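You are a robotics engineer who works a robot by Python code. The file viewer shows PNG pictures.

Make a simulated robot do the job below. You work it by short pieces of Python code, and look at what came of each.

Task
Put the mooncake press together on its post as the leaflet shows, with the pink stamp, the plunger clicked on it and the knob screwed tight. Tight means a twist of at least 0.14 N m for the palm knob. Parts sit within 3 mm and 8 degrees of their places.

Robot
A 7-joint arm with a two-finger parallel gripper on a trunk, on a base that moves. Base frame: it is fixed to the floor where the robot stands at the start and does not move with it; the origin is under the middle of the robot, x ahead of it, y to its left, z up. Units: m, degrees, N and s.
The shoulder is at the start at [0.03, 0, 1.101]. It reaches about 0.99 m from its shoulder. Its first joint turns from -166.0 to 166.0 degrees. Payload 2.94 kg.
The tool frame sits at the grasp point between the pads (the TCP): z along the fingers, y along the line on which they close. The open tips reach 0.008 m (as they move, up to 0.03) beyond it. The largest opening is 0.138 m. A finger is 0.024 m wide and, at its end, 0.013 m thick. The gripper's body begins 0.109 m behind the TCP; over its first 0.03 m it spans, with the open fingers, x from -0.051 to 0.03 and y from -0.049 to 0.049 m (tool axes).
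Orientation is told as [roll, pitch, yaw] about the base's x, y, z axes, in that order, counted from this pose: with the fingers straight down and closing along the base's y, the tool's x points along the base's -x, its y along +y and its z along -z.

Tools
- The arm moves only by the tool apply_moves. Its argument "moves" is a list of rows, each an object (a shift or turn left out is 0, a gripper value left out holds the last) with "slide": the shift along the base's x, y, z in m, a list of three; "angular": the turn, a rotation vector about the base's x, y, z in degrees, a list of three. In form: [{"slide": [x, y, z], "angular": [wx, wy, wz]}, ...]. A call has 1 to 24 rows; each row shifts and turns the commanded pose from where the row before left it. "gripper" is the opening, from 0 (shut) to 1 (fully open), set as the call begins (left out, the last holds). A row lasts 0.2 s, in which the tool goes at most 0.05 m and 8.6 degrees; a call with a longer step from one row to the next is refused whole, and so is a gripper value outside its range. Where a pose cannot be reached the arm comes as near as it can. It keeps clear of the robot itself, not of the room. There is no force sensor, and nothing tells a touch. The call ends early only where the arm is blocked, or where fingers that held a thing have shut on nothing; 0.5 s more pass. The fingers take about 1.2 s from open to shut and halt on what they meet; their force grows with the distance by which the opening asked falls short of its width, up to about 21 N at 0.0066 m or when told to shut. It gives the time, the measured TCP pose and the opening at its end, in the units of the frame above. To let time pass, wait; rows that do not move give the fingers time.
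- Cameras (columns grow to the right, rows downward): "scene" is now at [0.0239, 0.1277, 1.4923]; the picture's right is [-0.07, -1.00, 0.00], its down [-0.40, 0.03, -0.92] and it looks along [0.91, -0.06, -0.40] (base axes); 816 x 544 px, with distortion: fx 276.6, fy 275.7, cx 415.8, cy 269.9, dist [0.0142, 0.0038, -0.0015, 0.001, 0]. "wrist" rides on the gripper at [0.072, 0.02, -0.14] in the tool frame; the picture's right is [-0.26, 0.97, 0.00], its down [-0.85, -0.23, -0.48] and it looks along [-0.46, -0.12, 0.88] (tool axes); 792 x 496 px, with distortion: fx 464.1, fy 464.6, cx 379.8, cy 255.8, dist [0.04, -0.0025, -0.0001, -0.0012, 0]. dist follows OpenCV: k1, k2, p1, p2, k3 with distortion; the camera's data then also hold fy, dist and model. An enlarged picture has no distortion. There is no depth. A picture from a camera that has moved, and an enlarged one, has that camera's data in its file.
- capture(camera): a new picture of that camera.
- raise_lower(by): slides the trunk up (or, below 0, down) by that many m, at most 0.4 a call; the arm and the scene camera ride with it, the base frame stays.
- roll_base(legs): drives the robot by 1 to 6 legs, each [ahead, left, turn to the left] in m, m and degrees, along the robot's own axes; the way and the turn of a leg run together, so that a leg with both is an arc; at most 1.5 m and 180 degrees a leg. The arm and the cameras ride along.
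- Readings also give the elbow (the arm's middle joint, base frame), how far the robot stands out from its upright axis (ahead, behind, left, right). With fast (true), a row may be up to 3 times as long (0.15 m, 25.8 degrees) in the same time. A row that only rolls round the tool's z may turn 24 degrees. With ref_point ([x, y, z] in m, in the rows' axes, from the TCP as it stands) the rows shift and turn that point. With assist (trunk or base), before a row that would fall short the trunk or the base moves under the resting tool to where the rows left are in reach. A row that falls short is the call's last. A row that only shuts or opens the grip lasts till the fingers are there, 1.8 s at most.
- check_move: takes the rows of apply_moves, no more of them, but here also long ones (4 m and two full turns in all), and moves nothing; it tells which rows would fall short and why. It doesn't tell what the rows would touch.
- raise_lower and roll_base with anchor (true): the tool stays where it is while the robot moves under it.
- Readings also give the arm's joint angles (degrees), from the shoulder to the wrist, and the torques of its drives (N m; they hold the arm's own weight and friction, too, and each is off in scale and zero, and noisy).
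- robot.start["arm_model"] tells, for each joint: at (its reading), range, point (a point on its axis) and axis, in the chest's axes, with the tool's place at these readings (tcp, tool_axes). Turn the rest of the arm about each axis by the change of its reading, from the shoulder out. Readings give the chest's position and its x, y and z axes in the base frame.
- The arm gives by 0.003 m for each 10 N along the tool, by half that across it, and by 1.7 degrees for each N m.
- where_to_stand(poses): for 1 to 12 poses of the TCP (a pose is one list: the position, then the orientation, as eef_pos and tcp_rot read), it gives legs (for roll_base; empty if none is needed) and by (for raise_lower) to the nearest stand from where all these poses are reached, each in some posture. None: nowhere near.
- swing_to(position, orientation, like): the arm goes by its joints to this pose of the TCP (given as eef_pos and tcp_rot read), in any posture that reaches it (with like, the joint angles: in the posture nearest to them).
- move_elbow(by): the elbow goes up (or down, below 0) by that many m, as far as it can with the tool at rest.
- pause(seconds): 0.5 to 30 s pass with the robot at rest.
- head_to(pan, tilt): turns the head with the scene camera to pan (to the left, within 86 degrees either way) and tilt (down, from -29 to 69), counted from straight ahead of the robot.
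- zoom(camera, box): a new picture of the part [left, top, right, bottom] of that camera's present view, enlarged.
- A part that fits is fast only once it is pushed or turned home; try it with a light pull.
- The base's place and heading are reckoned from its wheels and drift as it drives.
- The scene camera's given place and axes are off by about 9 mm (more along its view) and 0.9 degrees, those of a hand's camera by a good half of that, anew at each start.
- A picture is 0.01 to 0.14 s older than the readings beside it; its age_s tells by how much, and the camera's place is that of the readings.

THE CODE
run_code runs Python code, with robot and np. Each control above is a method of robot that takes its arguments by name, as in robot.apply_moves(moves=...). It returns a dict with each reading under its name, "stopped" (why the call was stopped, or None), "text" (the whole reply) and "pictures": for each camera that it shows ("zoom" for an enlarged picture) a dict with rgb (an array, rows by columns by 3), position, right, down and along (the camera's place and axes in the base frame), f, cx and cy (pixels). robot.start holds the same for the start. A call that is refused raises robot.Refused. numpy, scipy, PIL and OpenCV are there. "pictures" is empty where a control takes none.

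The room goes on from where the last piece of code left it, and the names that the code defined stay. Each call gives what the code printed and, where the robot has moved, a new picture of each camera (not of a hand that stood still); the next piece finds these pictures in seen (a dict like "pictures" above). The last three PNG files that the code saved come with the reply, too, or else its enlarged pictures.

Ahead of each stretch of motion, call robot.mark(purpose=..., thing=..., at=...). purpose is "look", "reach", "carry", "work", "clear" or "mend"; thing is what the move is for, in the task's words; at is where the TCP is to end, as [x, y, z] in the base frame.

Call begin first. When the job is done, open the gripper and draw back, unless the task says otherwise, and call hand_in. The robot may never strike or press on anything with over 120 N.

Request:
begin()

```text
The code runs in /workdir/runs/start0.
time_s: 0.0
eef_pos: [0.2806, -0.2154, 1.1406]
tcp_rot: [0.0, 0.0, 0.0]
finger_gap: 0.1381
joint angles: [41.5, -8.2, 0.8, 111.9, 0.1, 76.4, -40.8]
joint torques: [-0.14, -10.11, -0.69, -5.11, -0.06, 0.06, 0.02]
elbow: [0.0151, 0.0117, 1.4616]
trunk travel left (down, up): [-0.321, 0.133]
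robot x, y, heading: [0.0012, 0.0009, 0.0]
stands out: [0.332, 0.283, 0.283, 0.308]
chest position: [0.0003, -0.0003, 1.1005]
chest axes: [[1.0, 0.0, 0.0], [0.0, 1.0, 0.0], [0.0, 0.0, 1.0]]
head pan, tilt: [-4.1, 23.6]
at 0 s; pictures: scene, wrist
```

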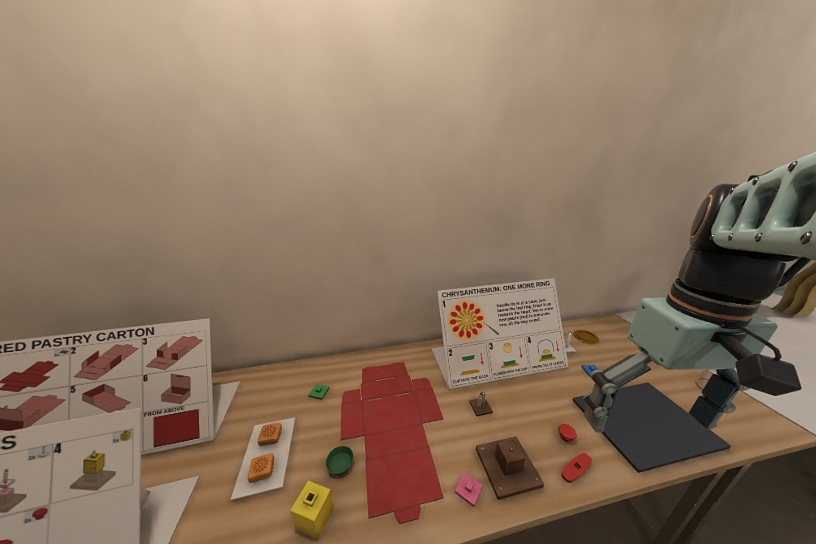

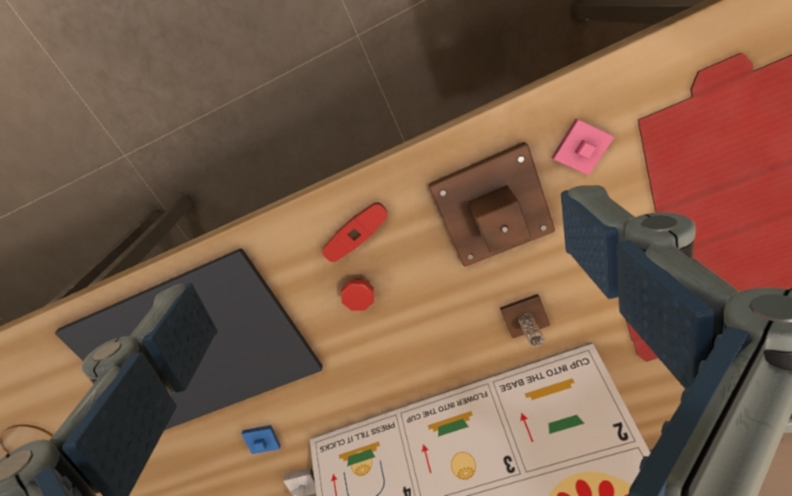

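```python
print(robot.start.keys())
print(robot.start['arm_model'])
robot.mark(purpose="look", thing="leaflet", at=[0.2806,-0.2154,1.1406])
r=robot.head_to(pan=35, tilt=48)
print(r['text'])
```

```text
dict_keys(['stopped', 'text', 'time_s', 'eef_pos', 'tcp_rot', 'finger_gap', 'joint angles', 'joint torques', 'elbow', 'trunk travel left (down, up)', 'robot x, y, heading', 'stands out', 'chest position', 'chest axes', 'head pan, tilt', 'pictures', 'arm_model'])
{'at': [41.51, -8.25, 0.76, 111.86, 0.1, 76.37, -40.77], 'range': [[-164.0, 164.0], [-84.0, 118.0], [-147.0, 147.0], [2.0, 147.0], [-164.0, 164.0], [-115.0, 115.0], [-172.0, 172.0]], 'point': [[0.03, 0.0, -0.14], [0.03, 0.0, 0.0], [0.0184, 0.0103, 0.1069], [0.017, 0.0121, 0.3612], [0.1056, -0.0642, 0.3681], [0.2807, -0.2153, 0.312], [0.2807, -0.2153, 0.242]], 'axis': [[0.0, 0.0, -1.0], [0.6627, 0.7489, 0.0], [-0.1074, 0.095, 0.9897], [0.6528, 0.7575, -0.0019], [0.7359, -0.6348, -0.2354], [0.6531, 0.7573, -0.0002], [0.0, -0.0002, -1.0]], 'slides': [False, False, False, False, False, False, False], 'tcp': [0.2807, -0.2153, 0.04], 'tool_axes': [[-1.0, 0.0001, 0.0], [0.0001, 1.0, -0.0002], [0.0, -0.0002, -1.0]]}
time_s: 2.3
eef_pos: [0.2806, -0.2155, 1.1406]
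tcp_rot: [0.0, 0.0, 0.0]
finger_gap: 0.1381
joint angles: [41.5, -8.2, 0.8, 111.9, 0.1, 76.4, -40.8]
joint torques: [-0.05, -10.0, -0.74, -5.17, -0.06, 0.06, 0.0]
elbow: [0.0151, 0.0117, 1.4616]
trunk travel left (down, up): [-0.321, 0.133]
robot x, y, heading: [0.0012, 0.0009, 0.0]
stands out: [0.332, 0.283, 0.293, 0.308]
chest position: [0.0003, -0.0003, 1.1005]
chest axes: [[1.0, 0.0, 0.0], [0.0, 1.0, 0.0], [0.0, 0.0, 1.0]]
head pan, tilt: [35.0, 48.0]
at 2 s; pictures: scene, wrist
```

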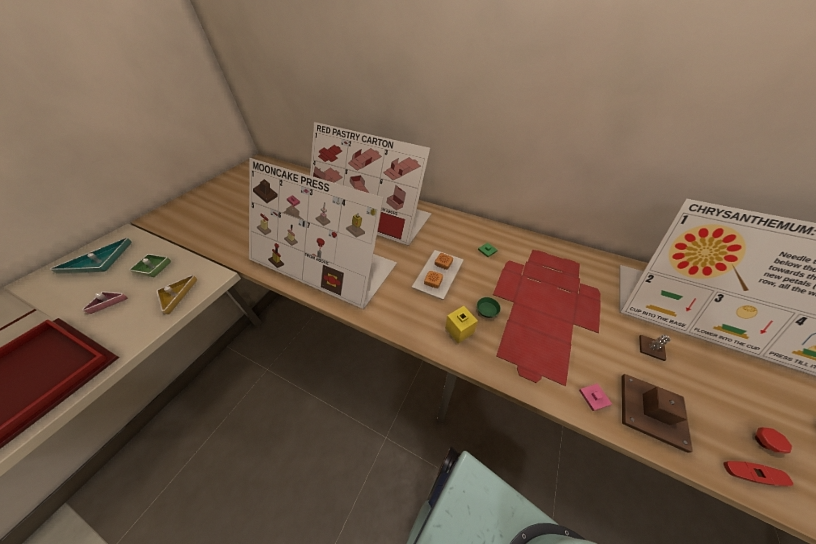

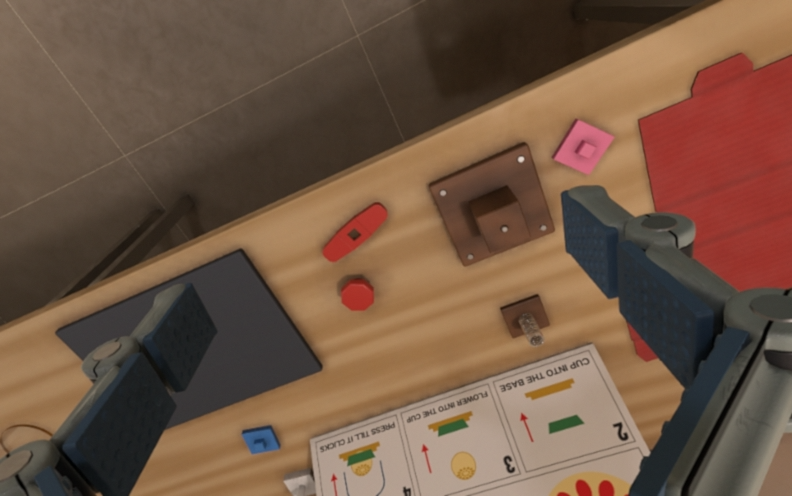

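```python
r=robot.zoom(camera="scene", box=[235,150,395,315])
print(r['text'])
r=robot.zoom(camera="scene", box=[243,165,323,235])
r=robot.zoom(camera="scene", box=[303,175,383,255])
print(r['pictures']['zoom']['rgb'].shape, {k:v for k,v in r['pictures']['zoom'].items() if k!='rgb'})
```

```text
3.28 times; it has an f, cx and cy of its own
(542, 816, 3) {'position': array([-0.0085,  0.1851,  1.4508]), 'right': array([ 0.5734, -0.8193,  0.    ]), 'down': array([-0.609 , -0.4262, -0.6689]), 'along': array([ 0.548 ,  0.3835, -0.7434]), 'f': 1872.6, 'cx': 900.1, 'cy': 642.2, 'age_s': 0.082}
at 2 s; pictures: 004_zoom.png, 005_zoom.png, 006_zoom.png
```

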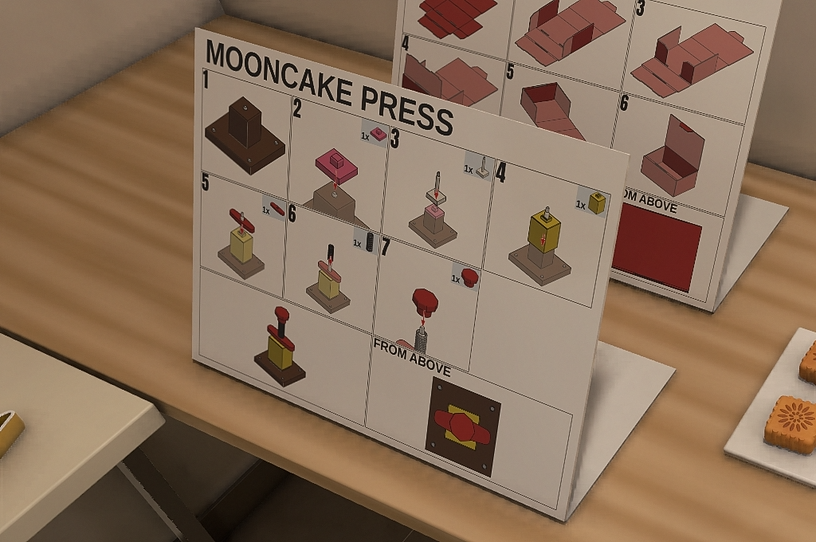

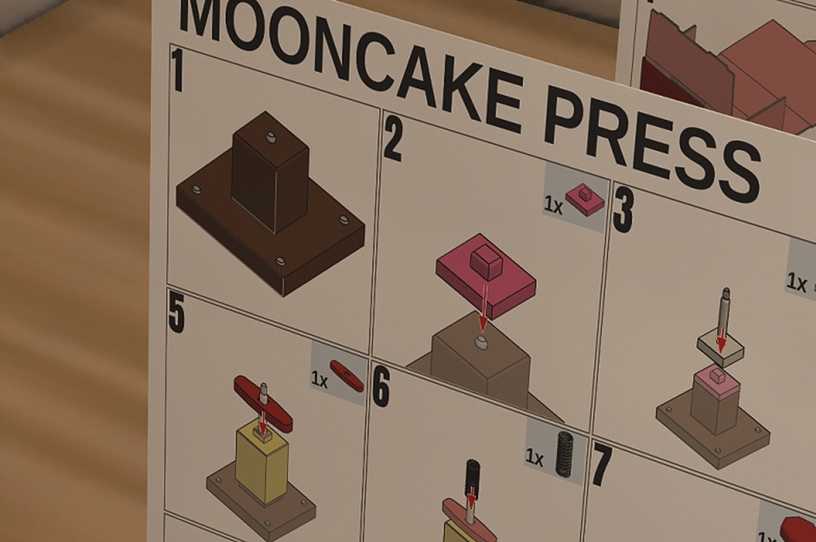

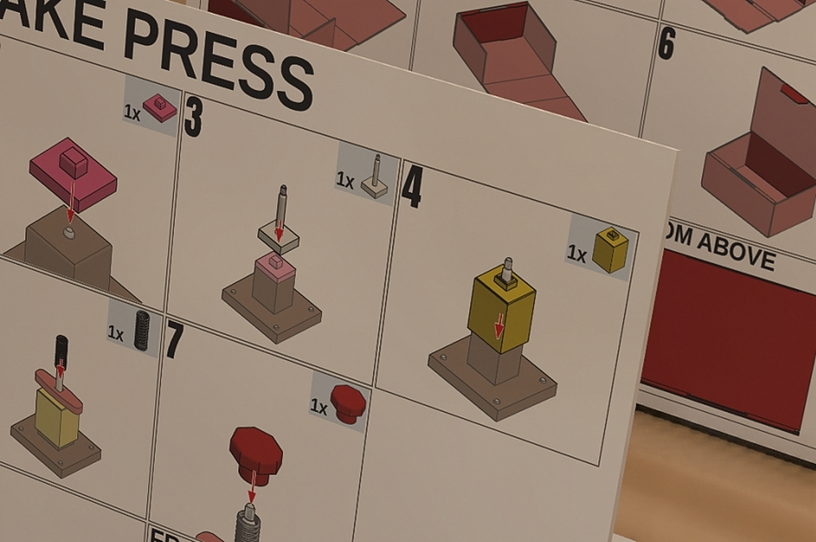

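```python
import cv2
from PIL import Image
def Z(cam, box, name=None, up=1):
    r=robot.zoom(camera=cam, box=[int(b) for b in box])
    p=r['pictures']['zoom']
    if name:
        im=p['rgb']
        if up!=1: im=cv2.resize(im,None,fx=up,fy=up,interpolation=cv2.INTER_CUBIC)
        Image.fromarray(im).save(name)
    return p
Z('scene',[245,205,305,250],'a.png')
Z('scene',[255,232,305,278],'b.png')
Z('scene',[300,232,355,300],'c.png')
```

```text
at 2 s; pictures: a.png, b.png, c.png
```

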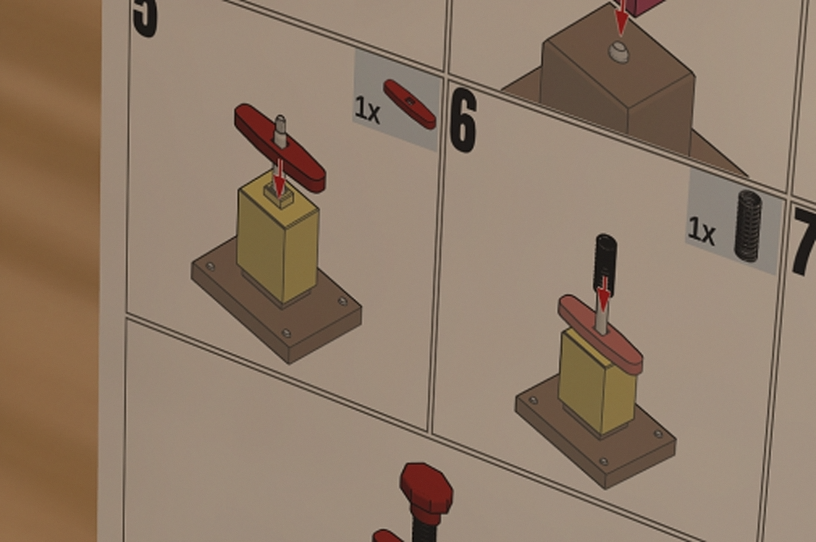

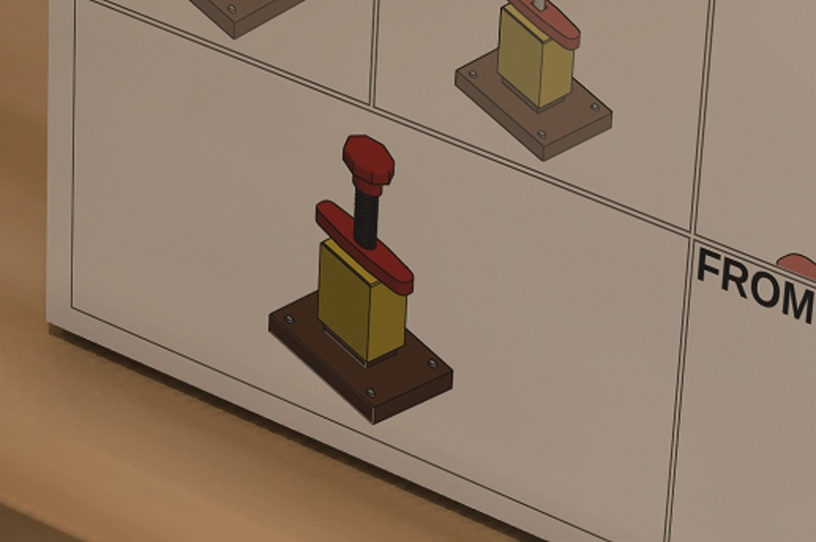

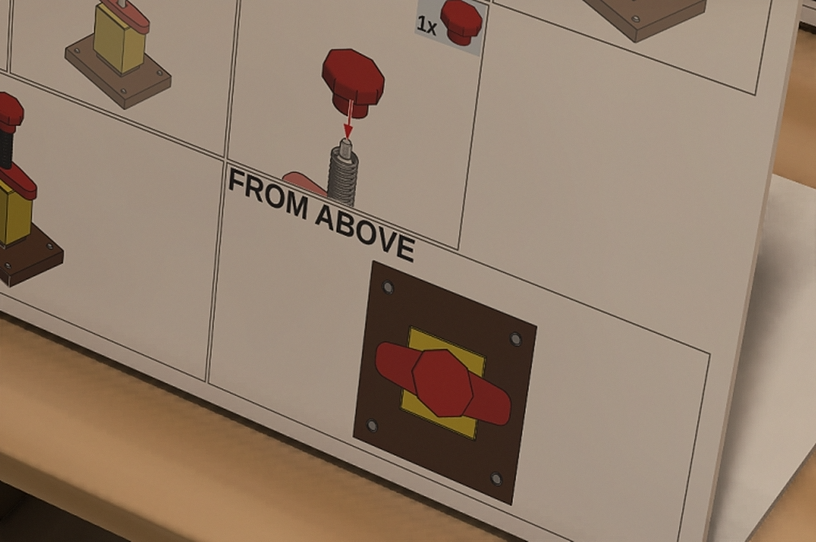

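```python
P={}
P['s1']=robot.capture(camera='scene')['pictures']['scene']
print({k:v for k,v in P['s1'].items() if k!='rgb'})
P['s1_yel']=Z('scene',[425,298,500,348],'a.png')
P['s1_post']=Z('scene',[570,365,705,455],'b.png')
P['s1_leaf']=Z('scene',[235,150,395,315])
im=P['s1_leaf']['rgb']
src=np.float32([[196,29],[629,155],[565,521],[192,361]])
H=cv2.getPerspectiveTransform(src,np.float32([[0,0],[900,0],[900,720],[0,720]]))
Image.fromarray(cv2.warpPerspective(im,H,(900,720),flags=cv2.INTER_CUBIC)).save('c.png')
robot.mark(purpose="look", thing="press parts", at=[0.2806,-0.2154,1.1406])
r=robot.head_to(pan=-15, tilt=50)
```

```text
{'position': array([-0.0085,  0.1851,  1.4508]), 'right': array([ 0.5734, -0.8193,  0.    ]), 'down': array([-0.609 , -0.4262, -0.6689]), 'along': array([ 0.548 ,  0.3835, -0.7434]), 'f': 276.6, 'cx': 415.8, 'cy': 269.9, 'fy': 275.7, 'dist': array([ 0.0142,  0.0038, -0.0015,  0.001 ,  0.    ]), 'model': 'radial', 'age_s': 0.082}
at 3 s; pictures: scene, wrist, a.png, b.png, c.png
```

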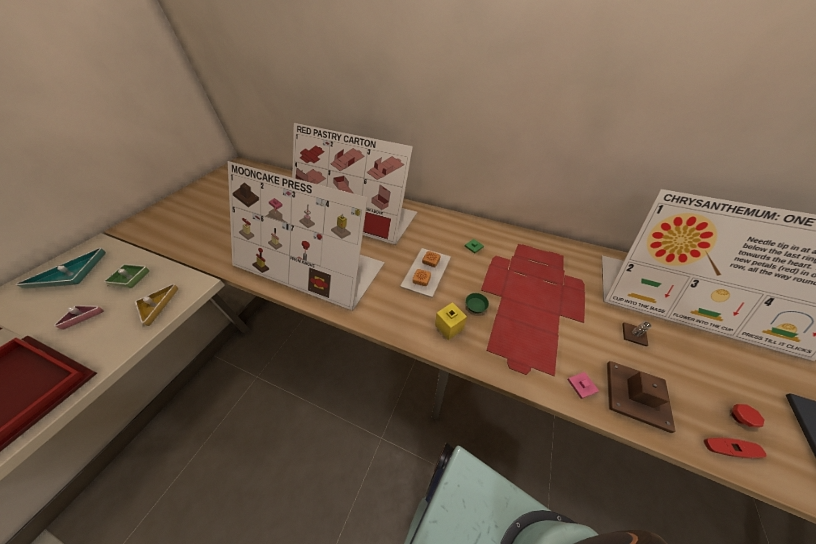

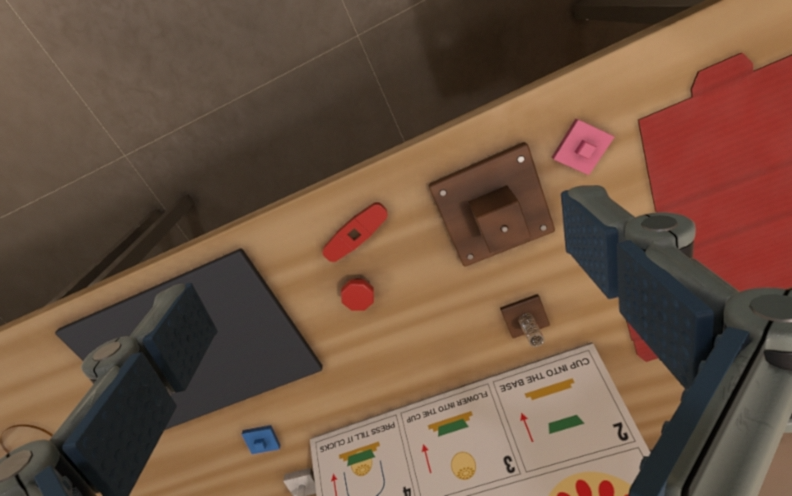

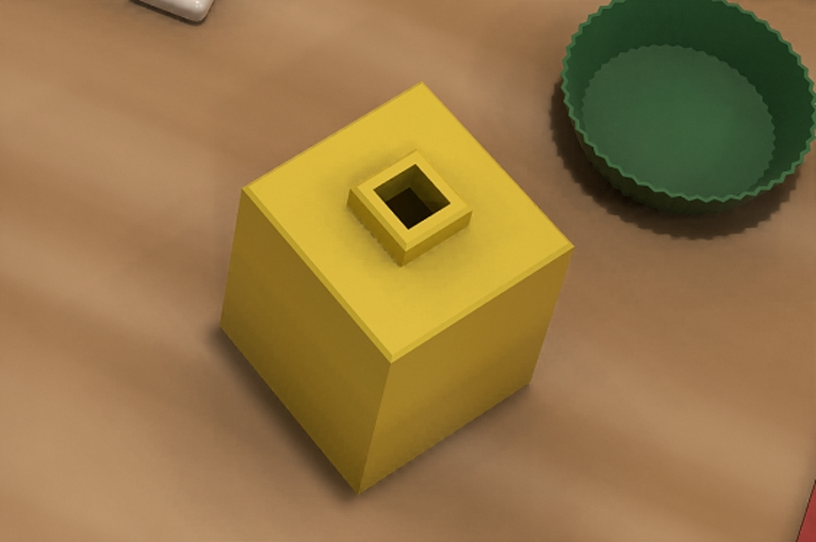

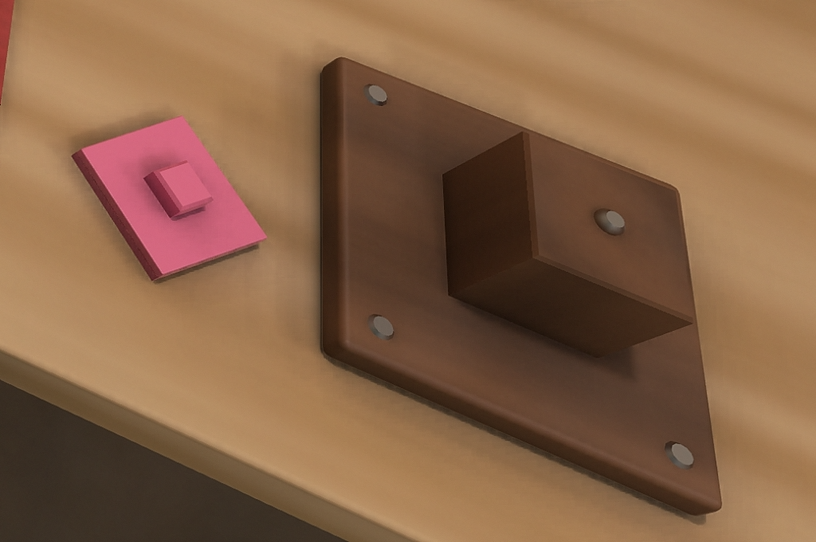

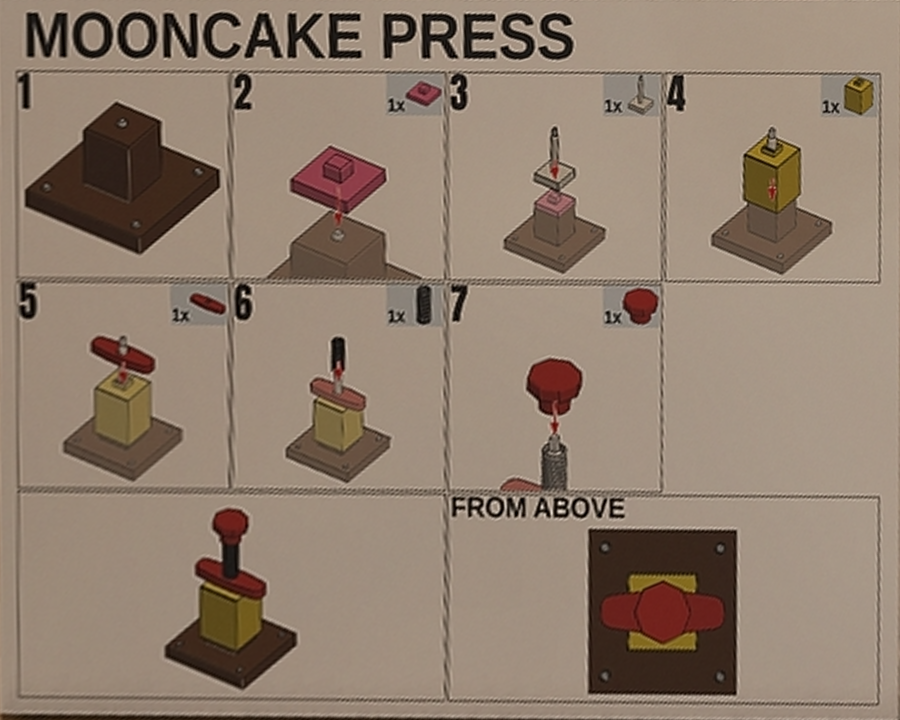

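```python
print(r['text']); print(r['stopped'])
```

```text
time_s: 3.3
eef_pos: [0.2806, -0.2154, 1.1406]
tcp_rot: [0.0, 0.0, 0.0]
finger_gap: 0.1381
joint angles: [41.5, -8.2, 0.8, 111.9, 0.1, 76.4, -40.8]
joint torques: [-0.12, -10.08, -0.69, -5.23, -0.05, 0.07, 0.02]
elbow: [0.0151, 0.0117, 1.4616]
trunk travel left (down, up): [-0.321, 0.133]
robot x, y, heading: [0.0012, 0.0009, 0.0]
stands out: [0.332, 0.283, 0.29, 0.308]
chest position: [0.0003, -0.0003, 1.1005]
chest axes: [[1.0, 0.0, 0.0], [0.0, 1.0, 0.0], [0.0, 0.0, 1.0]]
head pan, tilt: [31.7, 48.2]
cut short: leg 1
None
at 3 s; pictures: none, as the robot has not moved
```

```python
P['s0']=robot.start['pictures']['scene']
P['w0']=robot.capture(camera='wrist')['pictures']['wrist']
print({k:v for k,v in P['w0'].items() if k!='rgb'})
print({k:v for k,v in P['s0'].items() if k!='rgb'})
P['w0_post']=Z('wrist',[415,105,635,275],'a.png')
P['w0_knob']=Z('wrist',[290,190,430,325],'b.png')
P['w0_spr']=Z('wrist',[470,280,590,360],'c.png')
```

```text
{'position': array([ 0.2088, -0.1966,  1.2811]), 'right': array([ 0.2625,  0.9649, -0.0011]), 'down': array([ 0.8489, -0.2303,  0.4759]), 'along': array([ 0.459 , -0.1259, -0.8795]), 'f': 464.1, 'cx': 379.8, 'cy': 255.8, 'fy': 464.6, 'dist': array([ 0.04  , -0.0025, -0.0001, -0.0012,  0.    ]), 'model': 'radial', 'age_s': 0.07}
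{'position': array([0.0239, 0.1277, 1.4923]), 'right': array([-0.0708, -0.9975,  0.    ]), 'down': array([-0.3988,  0.0283, -0.9166]), 'along': array([ 0.9143, -0.0649, -0.3998]), 'f': 276.6, 'cx': 415.8, 'cy': 269.9, 'fy': 275.7, 'dist': array([ 0.0142,  0.0038, -0.0015,  0.001 ,  0.    ]), 'model': 'radial', 'age_s': 0.085}
at 3 s; pictures: a.png, b.png, c.png
```

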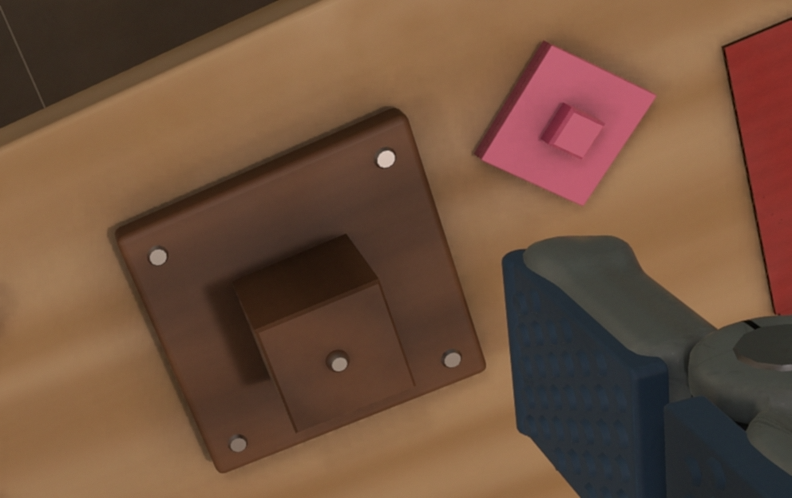

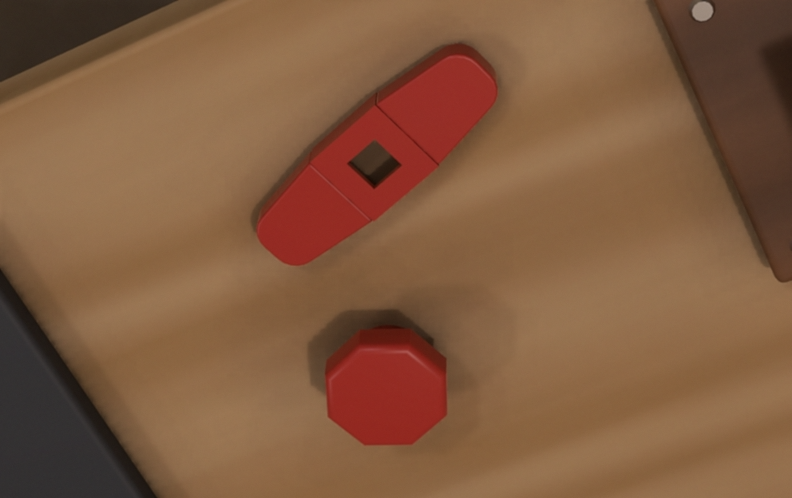

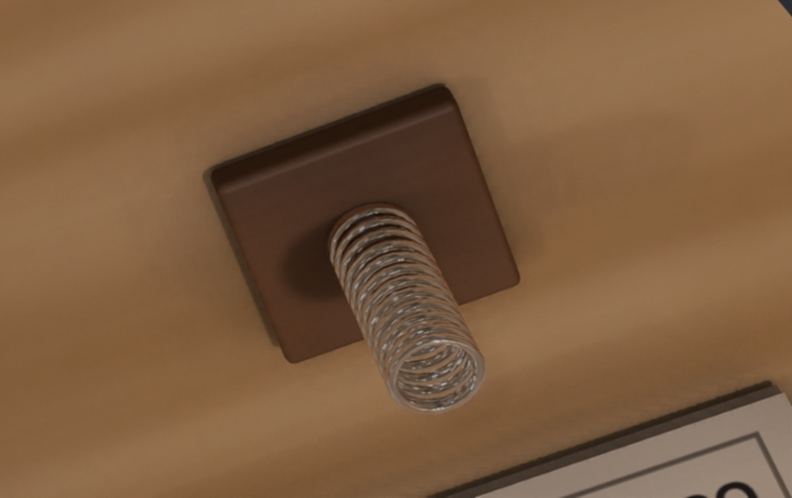

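```python
P['w0_pl']=Z('wrist',[230,416,350,495],'a.png')
P['s2']=robot.capture(camera='scene')['pictures']['scene']
P['s2_post']=Z('scene',[555,350,690,440],'b.png')
P['s2_knob']=Z('scene',[685,392,785,470],'c.png')
```

```text
at 3 s; pictures: a.png, b.png, c.png
```

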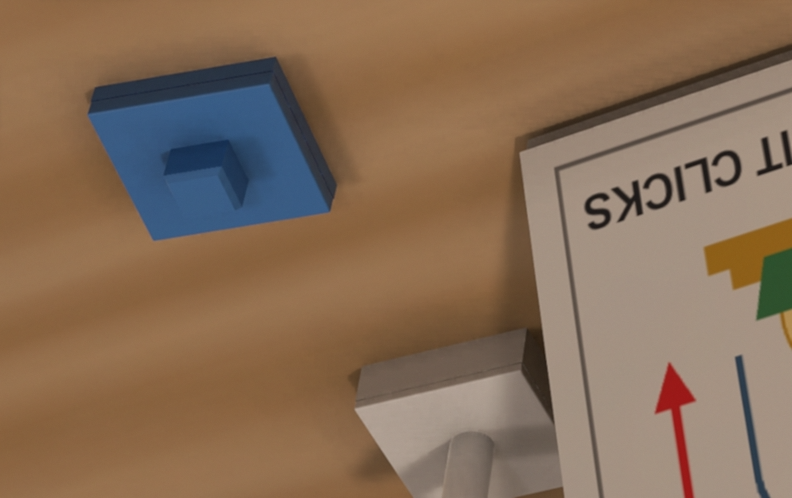

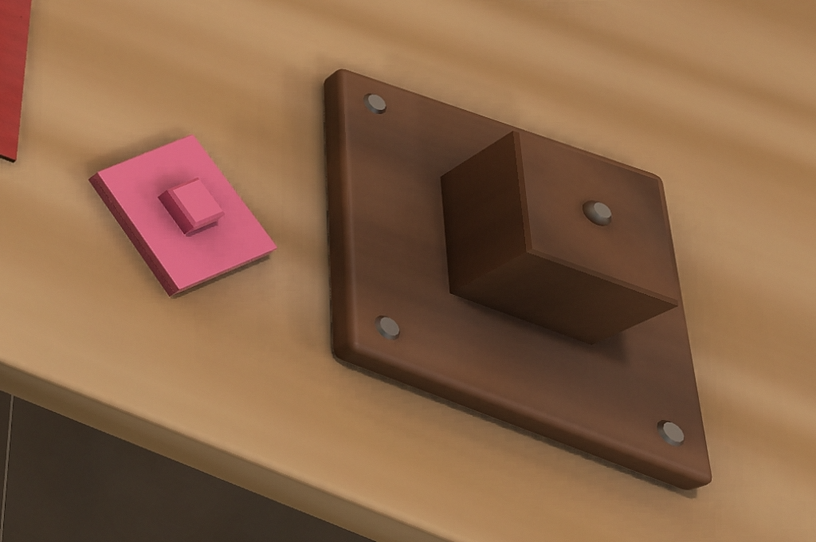

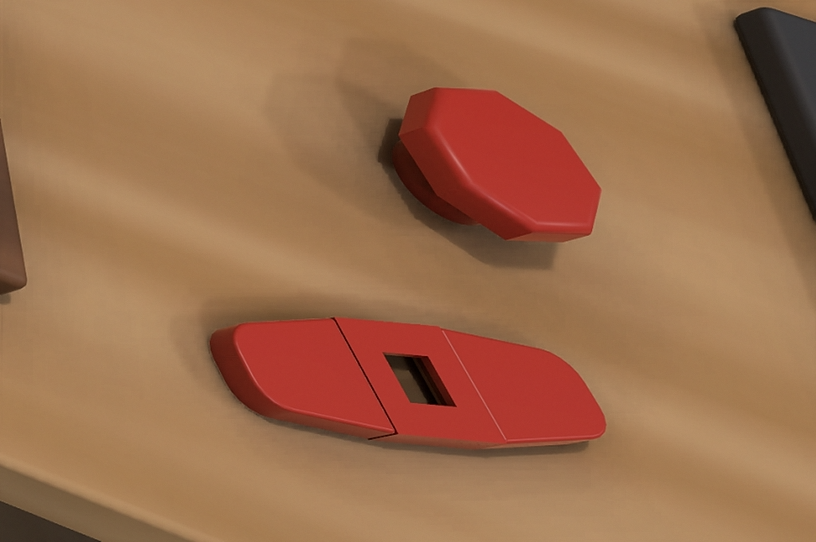

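```python
P['s2_spr']=Z('scene',[605,308,670,352],'a.png')
P['s2_yel']=Z('scene',[420,292,495,342],'b.png')
im=P['s0']['rgb'][300:400,530:680]
Image.fromarray(cv2.resize(im,None,fx=6,fy=6,interpolation=cv2.INTER_CUBIC)).save('c.png')
```

```text
at 3 s; pictures: a.png, b.png, c.png
```

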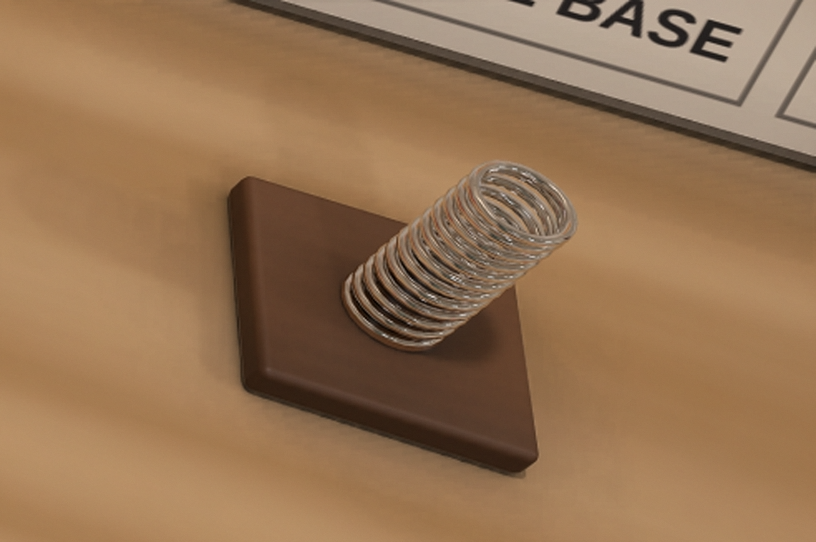

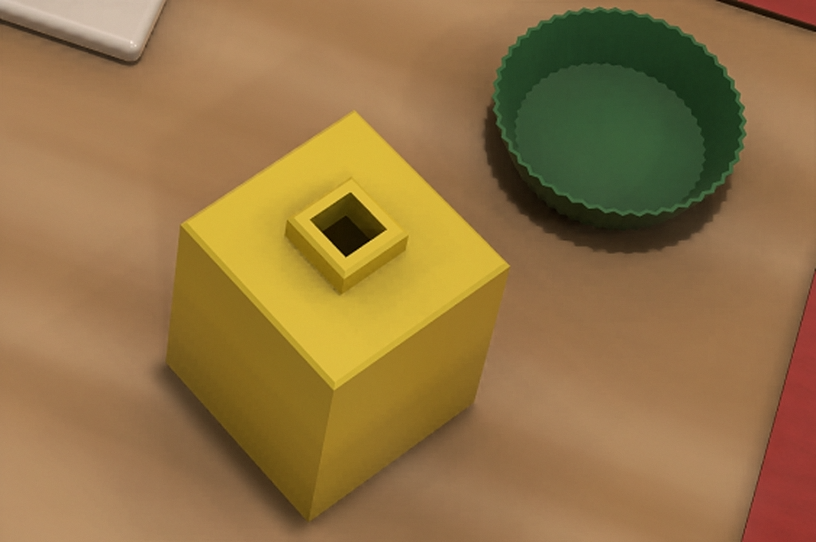

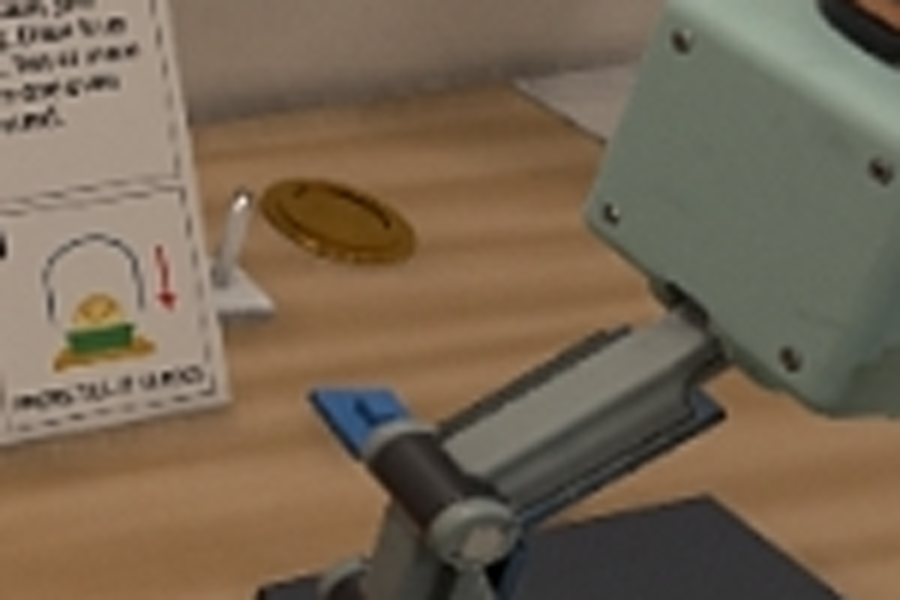

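```python
from scipy.spatial.transform import Rotation as Rot
from scipy.optimize import least_squares
np.set_printoptions(precision=4,suppress=True,linewidth=150)
def Kof(p):
    return np.array([[p['f'],0,p['cx']],[0,p.get('fy',p['f']),p['cy']],[0,0,1.]])
def Rof(p):
    R=np.array([p['right'],p['down'],p['along']]).T
    U,_,V=np.linalg.svd(R); return U@V
def nrm(p,uv):
    d=p.get('dist',None)
    if d is None: d=np.zeros(5)
    x=cv2.undistortPoints(np.array([[uv]],float),Kof(p),np.array(d,float))[0,0]
    return np.array([x[0],x[1],1.])
def ray(p,uv):
    v=Rof(p)@nrm(p,uv); return np.array(p['position'],float), v/np.linalg.norm(v)
def onz(p,uv,z):
    o,d=ray(p,uv); return o+d*(z-o[2])/d[2]
def tri(obs):
    A=np.zeros((3,3));b=np.zeros(3);rs=[]
    for p,uv in obs:
        o,d=ray(p,uv);M=np.eye(3)-np.outer(d,d);A+=M;b+=M@o;rs.append((o,M))
    X=np.linalg.solve(A,b)
    return X,[round(float(np.linalg.norm(M@(X-o))*1000),2) for o,M in rs]
def proj(p,X):
    X=np.atleast_2d(np.array(X,float)); Xc=(X-np.array(p['position']))@Rof(p)
    d=p.get('dist',None)
    if d is None: d=np.zeros(5)
    return cv2.projectPoints(Xc,np.zeros(3),np.zeros(3),Kof(p),np.array(d,float))[0][:,0]
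pts={'scrNL':((386,158),(389,326)),'scrNR':((158,257),(673,432)),'scrFR':((238,444),None),'scrFL':((452,359),(377,103)),'pin':((339,364),(602,212)),
'postNL':((380,281),(526,254)),'postNR':((255,332),(679,306)),'postFR':((297,432),(662,177)),'postFL':((415,386),(515,131)),
'st1':((551,44),(177,290)),'st2':((656,96),(98,174)),'st3':((585,206),(192,136)),'st4':((482,157),(277,249))}
for k,(a,b) in pts.items():
    if b: print(k,tri([(P['w0_post'],a),(P['s2_post'],b)]))
print('spr top',tri([(P['w0_spr'],(438,376)),(P['s2_spr'],(524,203))]))
print('knob',tri([(P['w0_knob'],(387,396)),(P['s2_knob'],(513,161))]))
print('bar',tri([(P['w0_knob'],(374,164)),(P['s2_knob'],(420,380))]))
```

```text
scrNL (array([ 0.3833, -0.0931,  0.8056]), [1.61, 1.61])
scrNR (array([ 0.3959, -0.1792,  0.8096]), [2.71, 2.71])
scrFL (array([ 0.4687, -0.0786,  0.8083]), [0.2, 0.2])
pin (array([ 0.4308, -0.1291,  0.8596]), [1.52, 1.52])
postNL (array([ 0.4066, -0.1108,  0.8527]), [2.36, 2.36])
postNR (array([ 0.4126, -0.1545,  0.8557]), [2.37, 2.37])
postFR (array([ 0.4544, -0.1465,  0.8597]), [0.34, 0.34])
postFL (array([ 0.4499, -0.1037,  0.8545]), [0.57, 0.57])
st1 (array([ 0.3626, -0.0294,  0.7928]), [1.22, 1.22])
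st2 (array([0.391 , 0.0053, 0.7938]), [0.76, 0.76])
st3 (array([ 0.4247, -0.0224,  0.7966]), [0.83, 0.83])
st4 (array([ 0.3957, -0.0576,  0.7971]), [1.08, 1.08])
spr top (array([ 0.5905, -0.1112,  0.8514]), [1.42, 1.42])
knob (array([ 0.4862, -0.3006,  0.831 ]), [3.09, 3.09])
bar (array([ 0.4168, -0.2858,  0.8101]), [3.79, 3.79])
at 3 s; pictures: none, as the robot has not moved
```

```python
zt=0.787
print('edge',[onz(P['w0'],uv,zt) for uv in [(0,330),(400,146),(720,3)]])
print('edge s',[onz(P['s2'],uv,zt) for uv in [(230,280),(440,365),(800,520)]])
print('plunger plate', [onz(P['w0_pl'],uv,zt+0.013) for uv in [(355,408),(521,371),(472,445)]], [onz(P['w0_pl'],uv,zt) for uv in [(363,367),(527,328)]])
print('plunger s0',tri([(P['w0_pl'],(472,445)),(P['s0'],(530+222/6,300+280/6))]))
print('blue',tri([(P['w0_pl'],(200,192)),(P['s0'],(530+378/6,300+408/6))]))
print('card bottom',onz(P['w0_pl'],(522,150),zt),onz(P['w0'],(593,344),zt),onz(P['s0'],(568,367),zt),onz(P['s0'],(449,391),zt))
print('card top L',tri([(P['s0'],(437,290)),(P['s2'],(661,190))]))
for uv in [(166,366),(310,521),(474,402)]: print('yel bottom',onz(P['s2_yel'],uv,zt))
for z in (0.845,0.85,0.855,0.86):
    print([onz(P['s2_yel'],uv,z) for uv in [(181,226),(334,391),(510,267),(355,110)]])
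print('gold base',onz(P['s0'],(586,337),zt))
```

```text
edge [array([ 0.4434, -0.7676,  0.787 ]), array([ 0.3434, -0.2113,  0.787 ]), array([0.2949, 0.1022, 0.787 ])]
edge s [array([0.159 , 0.9597, 0.787 ]), array([0.262 , 0.2768, 0.787 ]), array([ 0.3512, -0.3732,  0.787 ])]
plunger plate [array([ 0.8085, -0.5174,  0.8   ]), array([ 0.806 , -0.4728,  0.8   ]), array([ 0.8296, -0.4941,  0.8   ])] [array([ 0.8103, -0.5184,  0.787 ]), array([ 0.8071, -0.4734,  0.787 ])]
plunger s0 (array([ 0.7996, -0.4796,  0.8263]), [2.45, 2.45])
blue (array([ 0.6956, -0.5061,  0.8263]), [1.06, 1.06])
card bottom [ 0.7458 -0.4533  0.787 ] [ 0.6704 -0.0274  0.787 ] [ 0.7437 -0.459   0.787 ] [ 0.6668 -0.0234  0.787 ]
card top L (array([0.7351, 0.0124, 1.1115]), [4.04, 4.04])
yel bottom [0.3515 0.3405 0.787 ]
yel bottom [0.3326 0.2899 0.787 ]
yel bottom [0.3831 0.27   0.787 ]
[array([0.3554, 0.342 , 0.845 ]), array([0.3348, 0.2907, 0.845 ]), array([0.3863, 0.2703, 0.845 ]), array([0.4074, 0.3218, 0.845 ])]
[array([0.3524, 0.3406, 0.85  ]), array([0.332 , 0.2898, 0.85  ]), array([0.383 , 0.2696, 0.85  ]), array([0.404 , 0.3206, 0.85  ])]
[array([0.3494, 0.3393, 0.855 ]), array([0.3292, 0.2889, 0.855 ]), array([0.3798, 0.2689, 0.855 ]), array([0.4006, 0.3195, 0.855 ])]
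[array([0.3464, 0.338 , 0.86  ]), array([0.3264, 0.2879, 0.86  ]), array([0.3766, 0.2681, 0.86  ]), array([0.3972, 0.3183, 0.86  ])]
gold base [ 0.9023 -0.6287  0.787 ]
at 3 s; pictures: none, as the robot has not moved
```

```python
R0=np.diag([-1.,1,-1])
def Rtool(rpy): return Rot.from_euler('xyz',rpy,degrees=True).as_matrix()@R0
def rpy_of(R): return Rot.from_matrix(R@R0).as_euler('xyz',degrees=True)
S={'cmd_p':np.array(robot.start['eef_pos'],float),'cmd_R':Rtool([0,0,0]),'last':robot.start}
def rows_to(wps,vmax=0.04,wmax=7.5,ease=True,nmin=1):
    # wps: list of (pos,R); returns rows along the polyline with eased ends
    ps=[S['cmd_p']]+[np.array(w[0],float) for w in wps]; Rs=[S['cmd_R']]
    for w in wps: Rs.append(Rs[-1] if w[1] is None else w[1])
    L=[max(np.linalg.norm(ps[i+1]-ps[i])/vmax,np.degrees(Rot.from_matrix(Rs[i+1]@Rs[i].T).magnitude())/wmax,1e-9) for i in range(len(wps))]
    T=sum(L); n=max(nmin,int(np.ceil(T-1e-6)))
    w=np.ones(n)
    if ease and T>1.2:
        n=max(nmin,int(np.ceil(T+1))); w=np.ones(n); w[0]=w[-1]=0.5
    s=np.concatenate([[0],np.cumsum(w)])/w.sum()*T; C=np.concatenate([[0],np.cumsum(L)])
    def at(x):
        i=min(max(np.searchsorted(C,x,side='right')-1,0),len(L)-1); u=min((x-C[i])/L[i],1)
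        return ps[i]+u*(ps[i+1]-ps[i]), Rot.from_rotvec(u*Rot.from_matrix(Rs[i+1]@Rs[i].T).as_rotvec()).as_matrix()@Rs[i]
    Q=[at(x) for x in s]
    rows=[{'slide':[float(v) for v in Q[i+1][0]-Q[i][0]],'angular':[float(v) for v in Rot.from_matrix(Q[i+1][1]@Q[i][1].T).as_rotvec(degrees=True)]} for i in range(n)]
    return rows,ps[-1],Rs[-1]
def show(r):
    print('t',r['time_s'],'pos',r['eef_pos'],'rot',r['tcp_rot'],'gap',r['finger_gap'],'stopped',r['stopped'],'| err mm',np.round((np.array(r['eef_pos'])-S['cmd_p'])*1000,2))
    print('   q',r['joint angles'],'tau',r['joint torques'])
    extra=[l for l in r['text'].split('\n') if l.split(':')[0] not in ('time_s','eef_pos','tcp_rot','finger_gap','joint angles','joint torques','elbow','trunk travel left (down, up)','robot x, y, heading','stands out','chest position','chest axes','head pan, tilt')]
    if extra: print('   ',extra)
def go(wps,gap=None,**k):
    rows,p,R=rows_to(wps,**k)
    kw={} if gap is None else {'gripper':float(np.clip(gap/0.138,0,1))}
    assert len(rows)<=24,len(rows)
    r=robot.apply_moves(moves=rows,**kw)
    S['cmd_p'],S['cmd_R'],S['last']=p,R,r
    show(r); return r
def grip(gap):
    r=robot.apply_moves(moves=[{'slide':[0,0,0]}],gripper=float(np.clip(gap/0.138,0,1))); S['last']=r; show(r); return r
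def chk(wps,**k):
    rows,_,_=rows_to(wps,**k); print(len(rows),robot.check_move(moves=rows)['text'])
print('legs',onz(P['s2'],(436,417),0),onz(P['w0'],(188,200),0),onz(P['w0'],(578,10),0))
robot.mark(purpose="reach", thing="pink stamp", at=[0.3935,-0.026,0.82])
r=go([([0.3935,-0.026,0.92],Rtool([0,0,-39.3]))],gap=0.066)
```

```text
legs [0.3462 0.2863 0.    ] [ 0.5515 -0.8726  0.    ] [0.3538 0.2577 0.    ]
t 5.6 pos [0.3932, -0.0272, 0.9195] rot [-0.1, 0.0, -39.4] gap 0.0663 stopped None | err mm [-0.3 -1.2 -0.5]
   q [20.3, 14.2, 17.8, 127.5, -7.0, 39.3, 41.8] tau [0.16, -16.07, 0.74, -3.49, -0.01, -0.02, -0.03]
    ["joints allow a turn about the tool's z of: [140.0, -270.0]"]
at 6 s; pictures: scene, wrist
```

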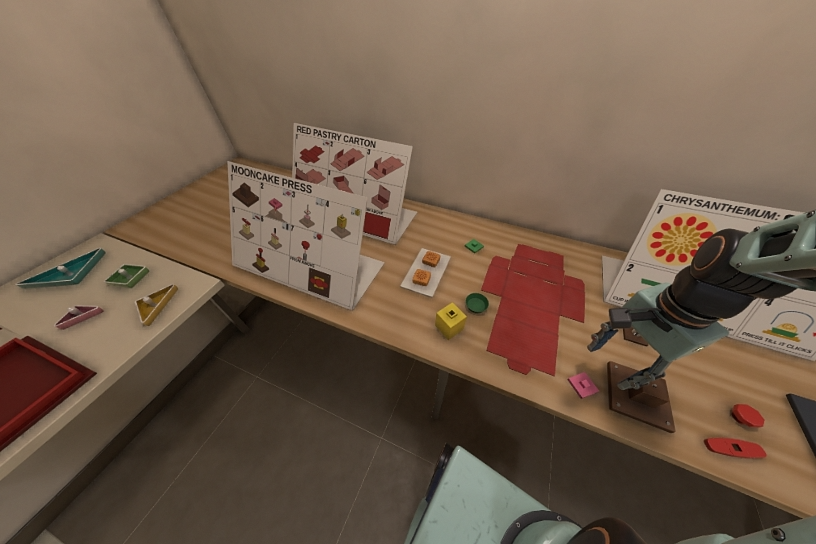

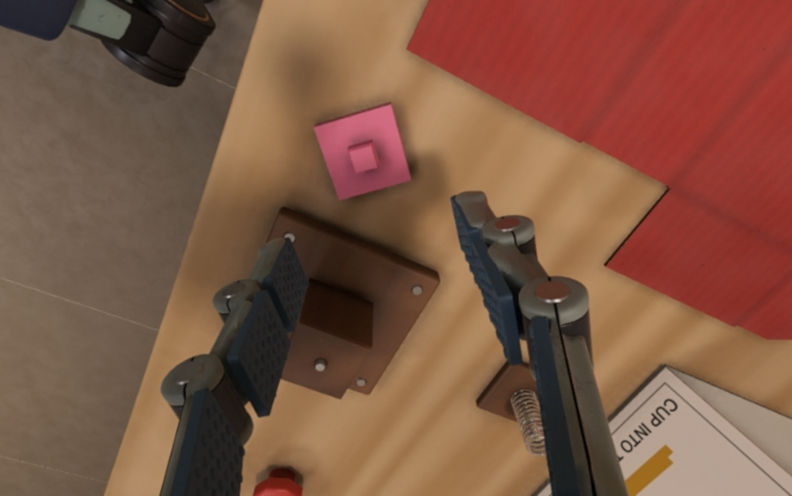

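```python
def Zs(key,cam,box,name=None):
    p=Z(cam,box,name); p['tcp']=np.array(S['last']['eef_pos']); p['rpy']=np.array(S['last']['tcp_rot']); p['cam']=cam; P[key]=p; return p
P['w1']=seen['wrist']
Zs('w1_st','wrist',[280,92,450,210],'a.png')
Zs('w1_post','wrist',[240,200,460,410],'b.png')
Zs('s3_f','scene',[555,290,705,410],'c.png')
print({k:v for k,v in P['w1_st'].items() if k!='rgb'})
```

```text
{'position': array([0.35  , 0.034 , 1.0588]), 'right': array([ 0.8151,  0.5793, -0.0017]), 'down': array([ 0.51  , -0.7161,  0.4767]), 'along': array([ 0.2749, -0.3894, -0.8791]), 'f': 1972.6, 'cx': 458.3, 'cy': 691.9, 'age_s': 0.073, 'tcp': array([ 0.3932, -0.0272,  0.9195]), 'rpy': array([ -0.1,   0. , -39.4]), 'cam': 'wrist'}
at 6 s; pictures: a.png, b.png, c.png
```

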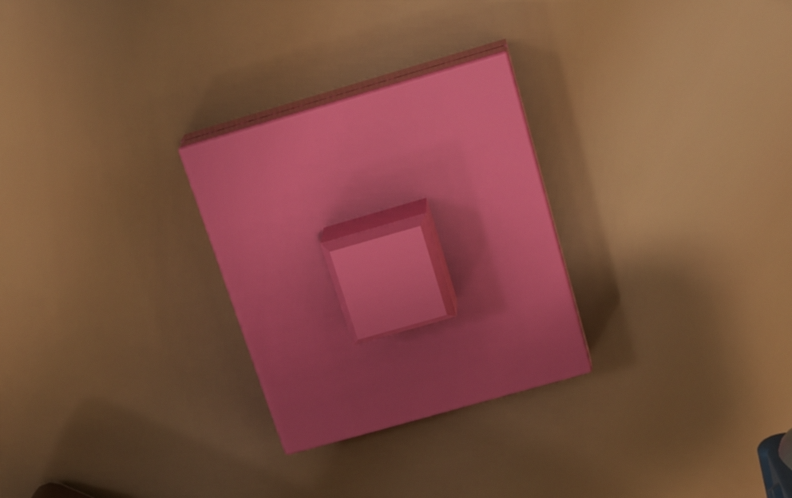

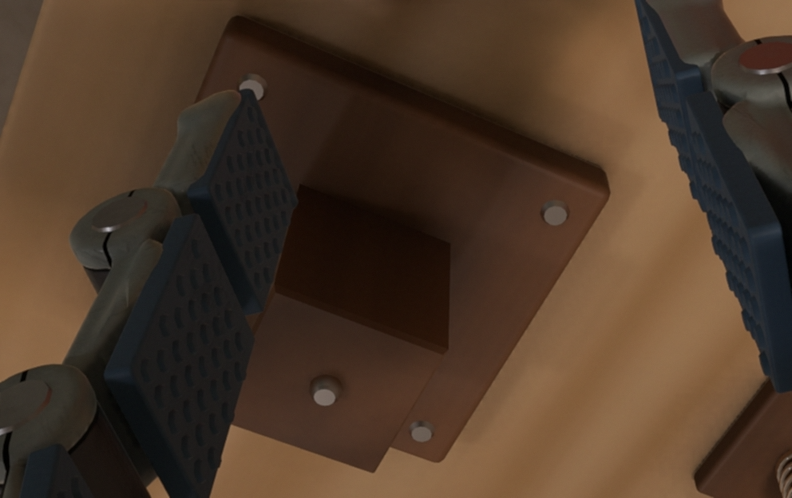

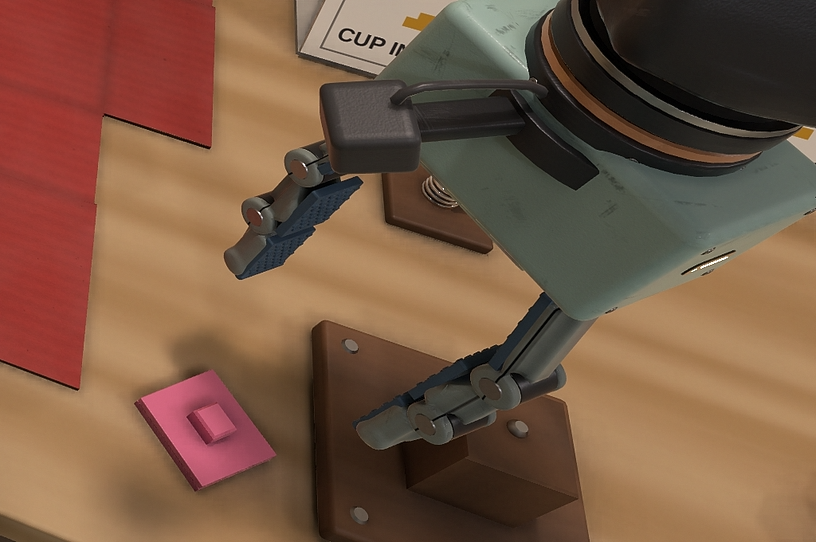

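```python
from scipy.ndimage import map_coordinates, gaussian_filter
def smooth(p,s=1.0):
    k='_sm%g'%s
    if k not in p: p[k]=np.stack([gaussian_filter(p['rgb'][...,c].astype(float),s) for c in range(3)],-1)
    return p[k]
def samp(im,xy):
    return np.stack([map_coordinates(im[...,c],[xy[...,1],xy[...,0]],order=1,mode='nearest') for c in range(3)],-1)
def edge_pts(p,a,b,w=4,n=24,t0=0.12,t1=0.88):
    a=np.array(a,float);b=np.array(b,float);d=(b-a)/np.linalg.norm(b-a);nn=np.array([-d[1],d[0]])
    ts=np.linspace(t0,t1,n);o=np.arange(-w-1,w+1.01,0.25);out=[]
    im=smooth(p)
    for t in ts:
        c=a+(b-a)*t
        v=np.mean([samp(im,c+o[:,None]*nn+k*d) for k in (-2,-1,0,1,2)],0)
        g=np.linalg.norm(v[8:]-v[:-8],axis=1);oo=o[4:-4];i=np.argmax(g)
        m=(np.abs(oo-oo[i])<=1.5); ww=np.clip(g-0.6*g[i],0,None)*m
        out.append(c+nn*(ww@oo/ww.sum()))
    return np.array(out)
def fitline(pts):
    l=cv2.fitLine(pts.astype(np.float32),cv2.DIST_HUBER,0.5,0.01,0.01).ravel(); return np.array([-l[1],l[0],l[1]*l[2]-l[0]*l[3]],float)
def poly(p,cs,w=4):
    n=len(cs);L=[fitline(edge_pts(p,cs[i],cs[(i+1)%n],w)) for i in range(n)]
    o=[]
    for i in range(n):
        x=np.cross(L[i-1],L[i]);o.append(x[:2]/x[2])
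    return np.array(o)
def disc(p,c,r,w=3):
    im=smooth(p,0.8);c=np.array(c,float)
    for it in range(2):
        out=[]
        for a in np.linspace(0,2*np.pi,36,endpoint=False):
            nn=np.array([np.cos(a),np.sin(a)]);o=np.arange(r-w-1,r+w+1.01,0.25)
            v=samp(im,c+o[:,None]*nn).sum(1);g=v[:-8]-v[8:];oo=o[4:-4];out.append(c+nn*oo[np.argmax(g)])
        e=cv2.fitEllipse(np.float32(out));c=np.array(e[0])
    return c
def crops(items,name,half=24,up=6,cols=5):
    T=[]
    for p,uv in items:
        M=np.float32([[up,0,up*(half-uv[0])],[0,up,up*(half-uv[1])]])
        t=cv2.warpAffine(p['rgb'],M,(2*half*up,2*half*up),flags=cv2.INTER_CUBIC).astype(float)
        lo,hi=np.percentile(t,[0.5,99.5]);t=np.ascontiguousarray(np.clip((t-lo)/(hi-lo+1e-6)*255,0,255).astype(np.uint8))
        cv2.drawMarker(t,(half*up,half*up),(0,255,0),cv2.MARKER_CROSS,14,1);t[0]=255;t[:,0]=255;T.append(t)
    while len(T)%cols: T.append(np.zeros_like(T[0]))
    Image.fromarray(np.vstack([np.hstack(T[i:i+cols]) for i in range(0,len(T),cols)])).save(name)
OBS=[]  # (pose id, picture key, point name, uv, sigma px)
def add(pid,key,names,uvs,s=0.6):
    for n,uv in zip(names,uvs): OBS.append((pid,key,n,np.array(uv,float),s))
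N=['st1','st2','st3','st4']
add('w0','w0_post',N,poly(P['w0_post'],[(551,44),(656,96),(585,206),(482,157)],3))
add('s2','s2_post',N,poly(P['s2_post'],[(177,290),(98,174),(192,136),(277,249)],3))
add('s1','s1_post',N,poly(P['s1_post'],[(163,275),(82,150),(183,116),(267,238)],3))
add('w1','w1_st',N,poly(P['w1_st'],[(179,150),(507,53),(589,371),(287,453)],3))
add('w0','w0_post',['scrNL','scrNR','scrFR','scrFL','pin'],[disc(P['w0_post'],c,r,2) for c,r in [((386,158),9),((158,257),8),((238,444),7),((452,359),8),((339,364),7)]])
add('s2','s2_post',['scrNL','scrNR','scrFL','pin'],[disc(P['s2_post'],c,r,2.5) for c,r in [((390,326),9),((674,432),10),((377,103),8),((602,212),9)]])
add('s1','s1_post',['scrNL','scrNR','scrFL','pin'],[disc(P['s1_post'],c,r,2.5) for c,r in [((384,326),10),((682,454),11),((378,93),9),((615,221),10)]])
add('w1','w1_post',['scrFL','scrFR','pin'],[disc(P['w1_post'],c,r,2) for c,r in [((555,214),11),((421,433),9),((324,396),10)]])
crops([(P[o[1]],o[3]) for o in OBS[:16]],'a.png',half=16,cols=4)
crops([(P[o[1]],o[3]) for o in OBS[16:]],'b.png',half=18,cols=4)
Zs('w1_fl','wrist',[215,225,335,345]);Zs('w1_fr','wrist',[430,180,550,300])
Image.fromarray(np.vstack([P['w1_fl']['rgb'],P['w1_fr']['rgb']])).point(lambda v:min(255,int(255*(v/255)**0.6))).save('c.png')
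```

```text
at 6 s; pictures: a.png, b.png, c.png
```

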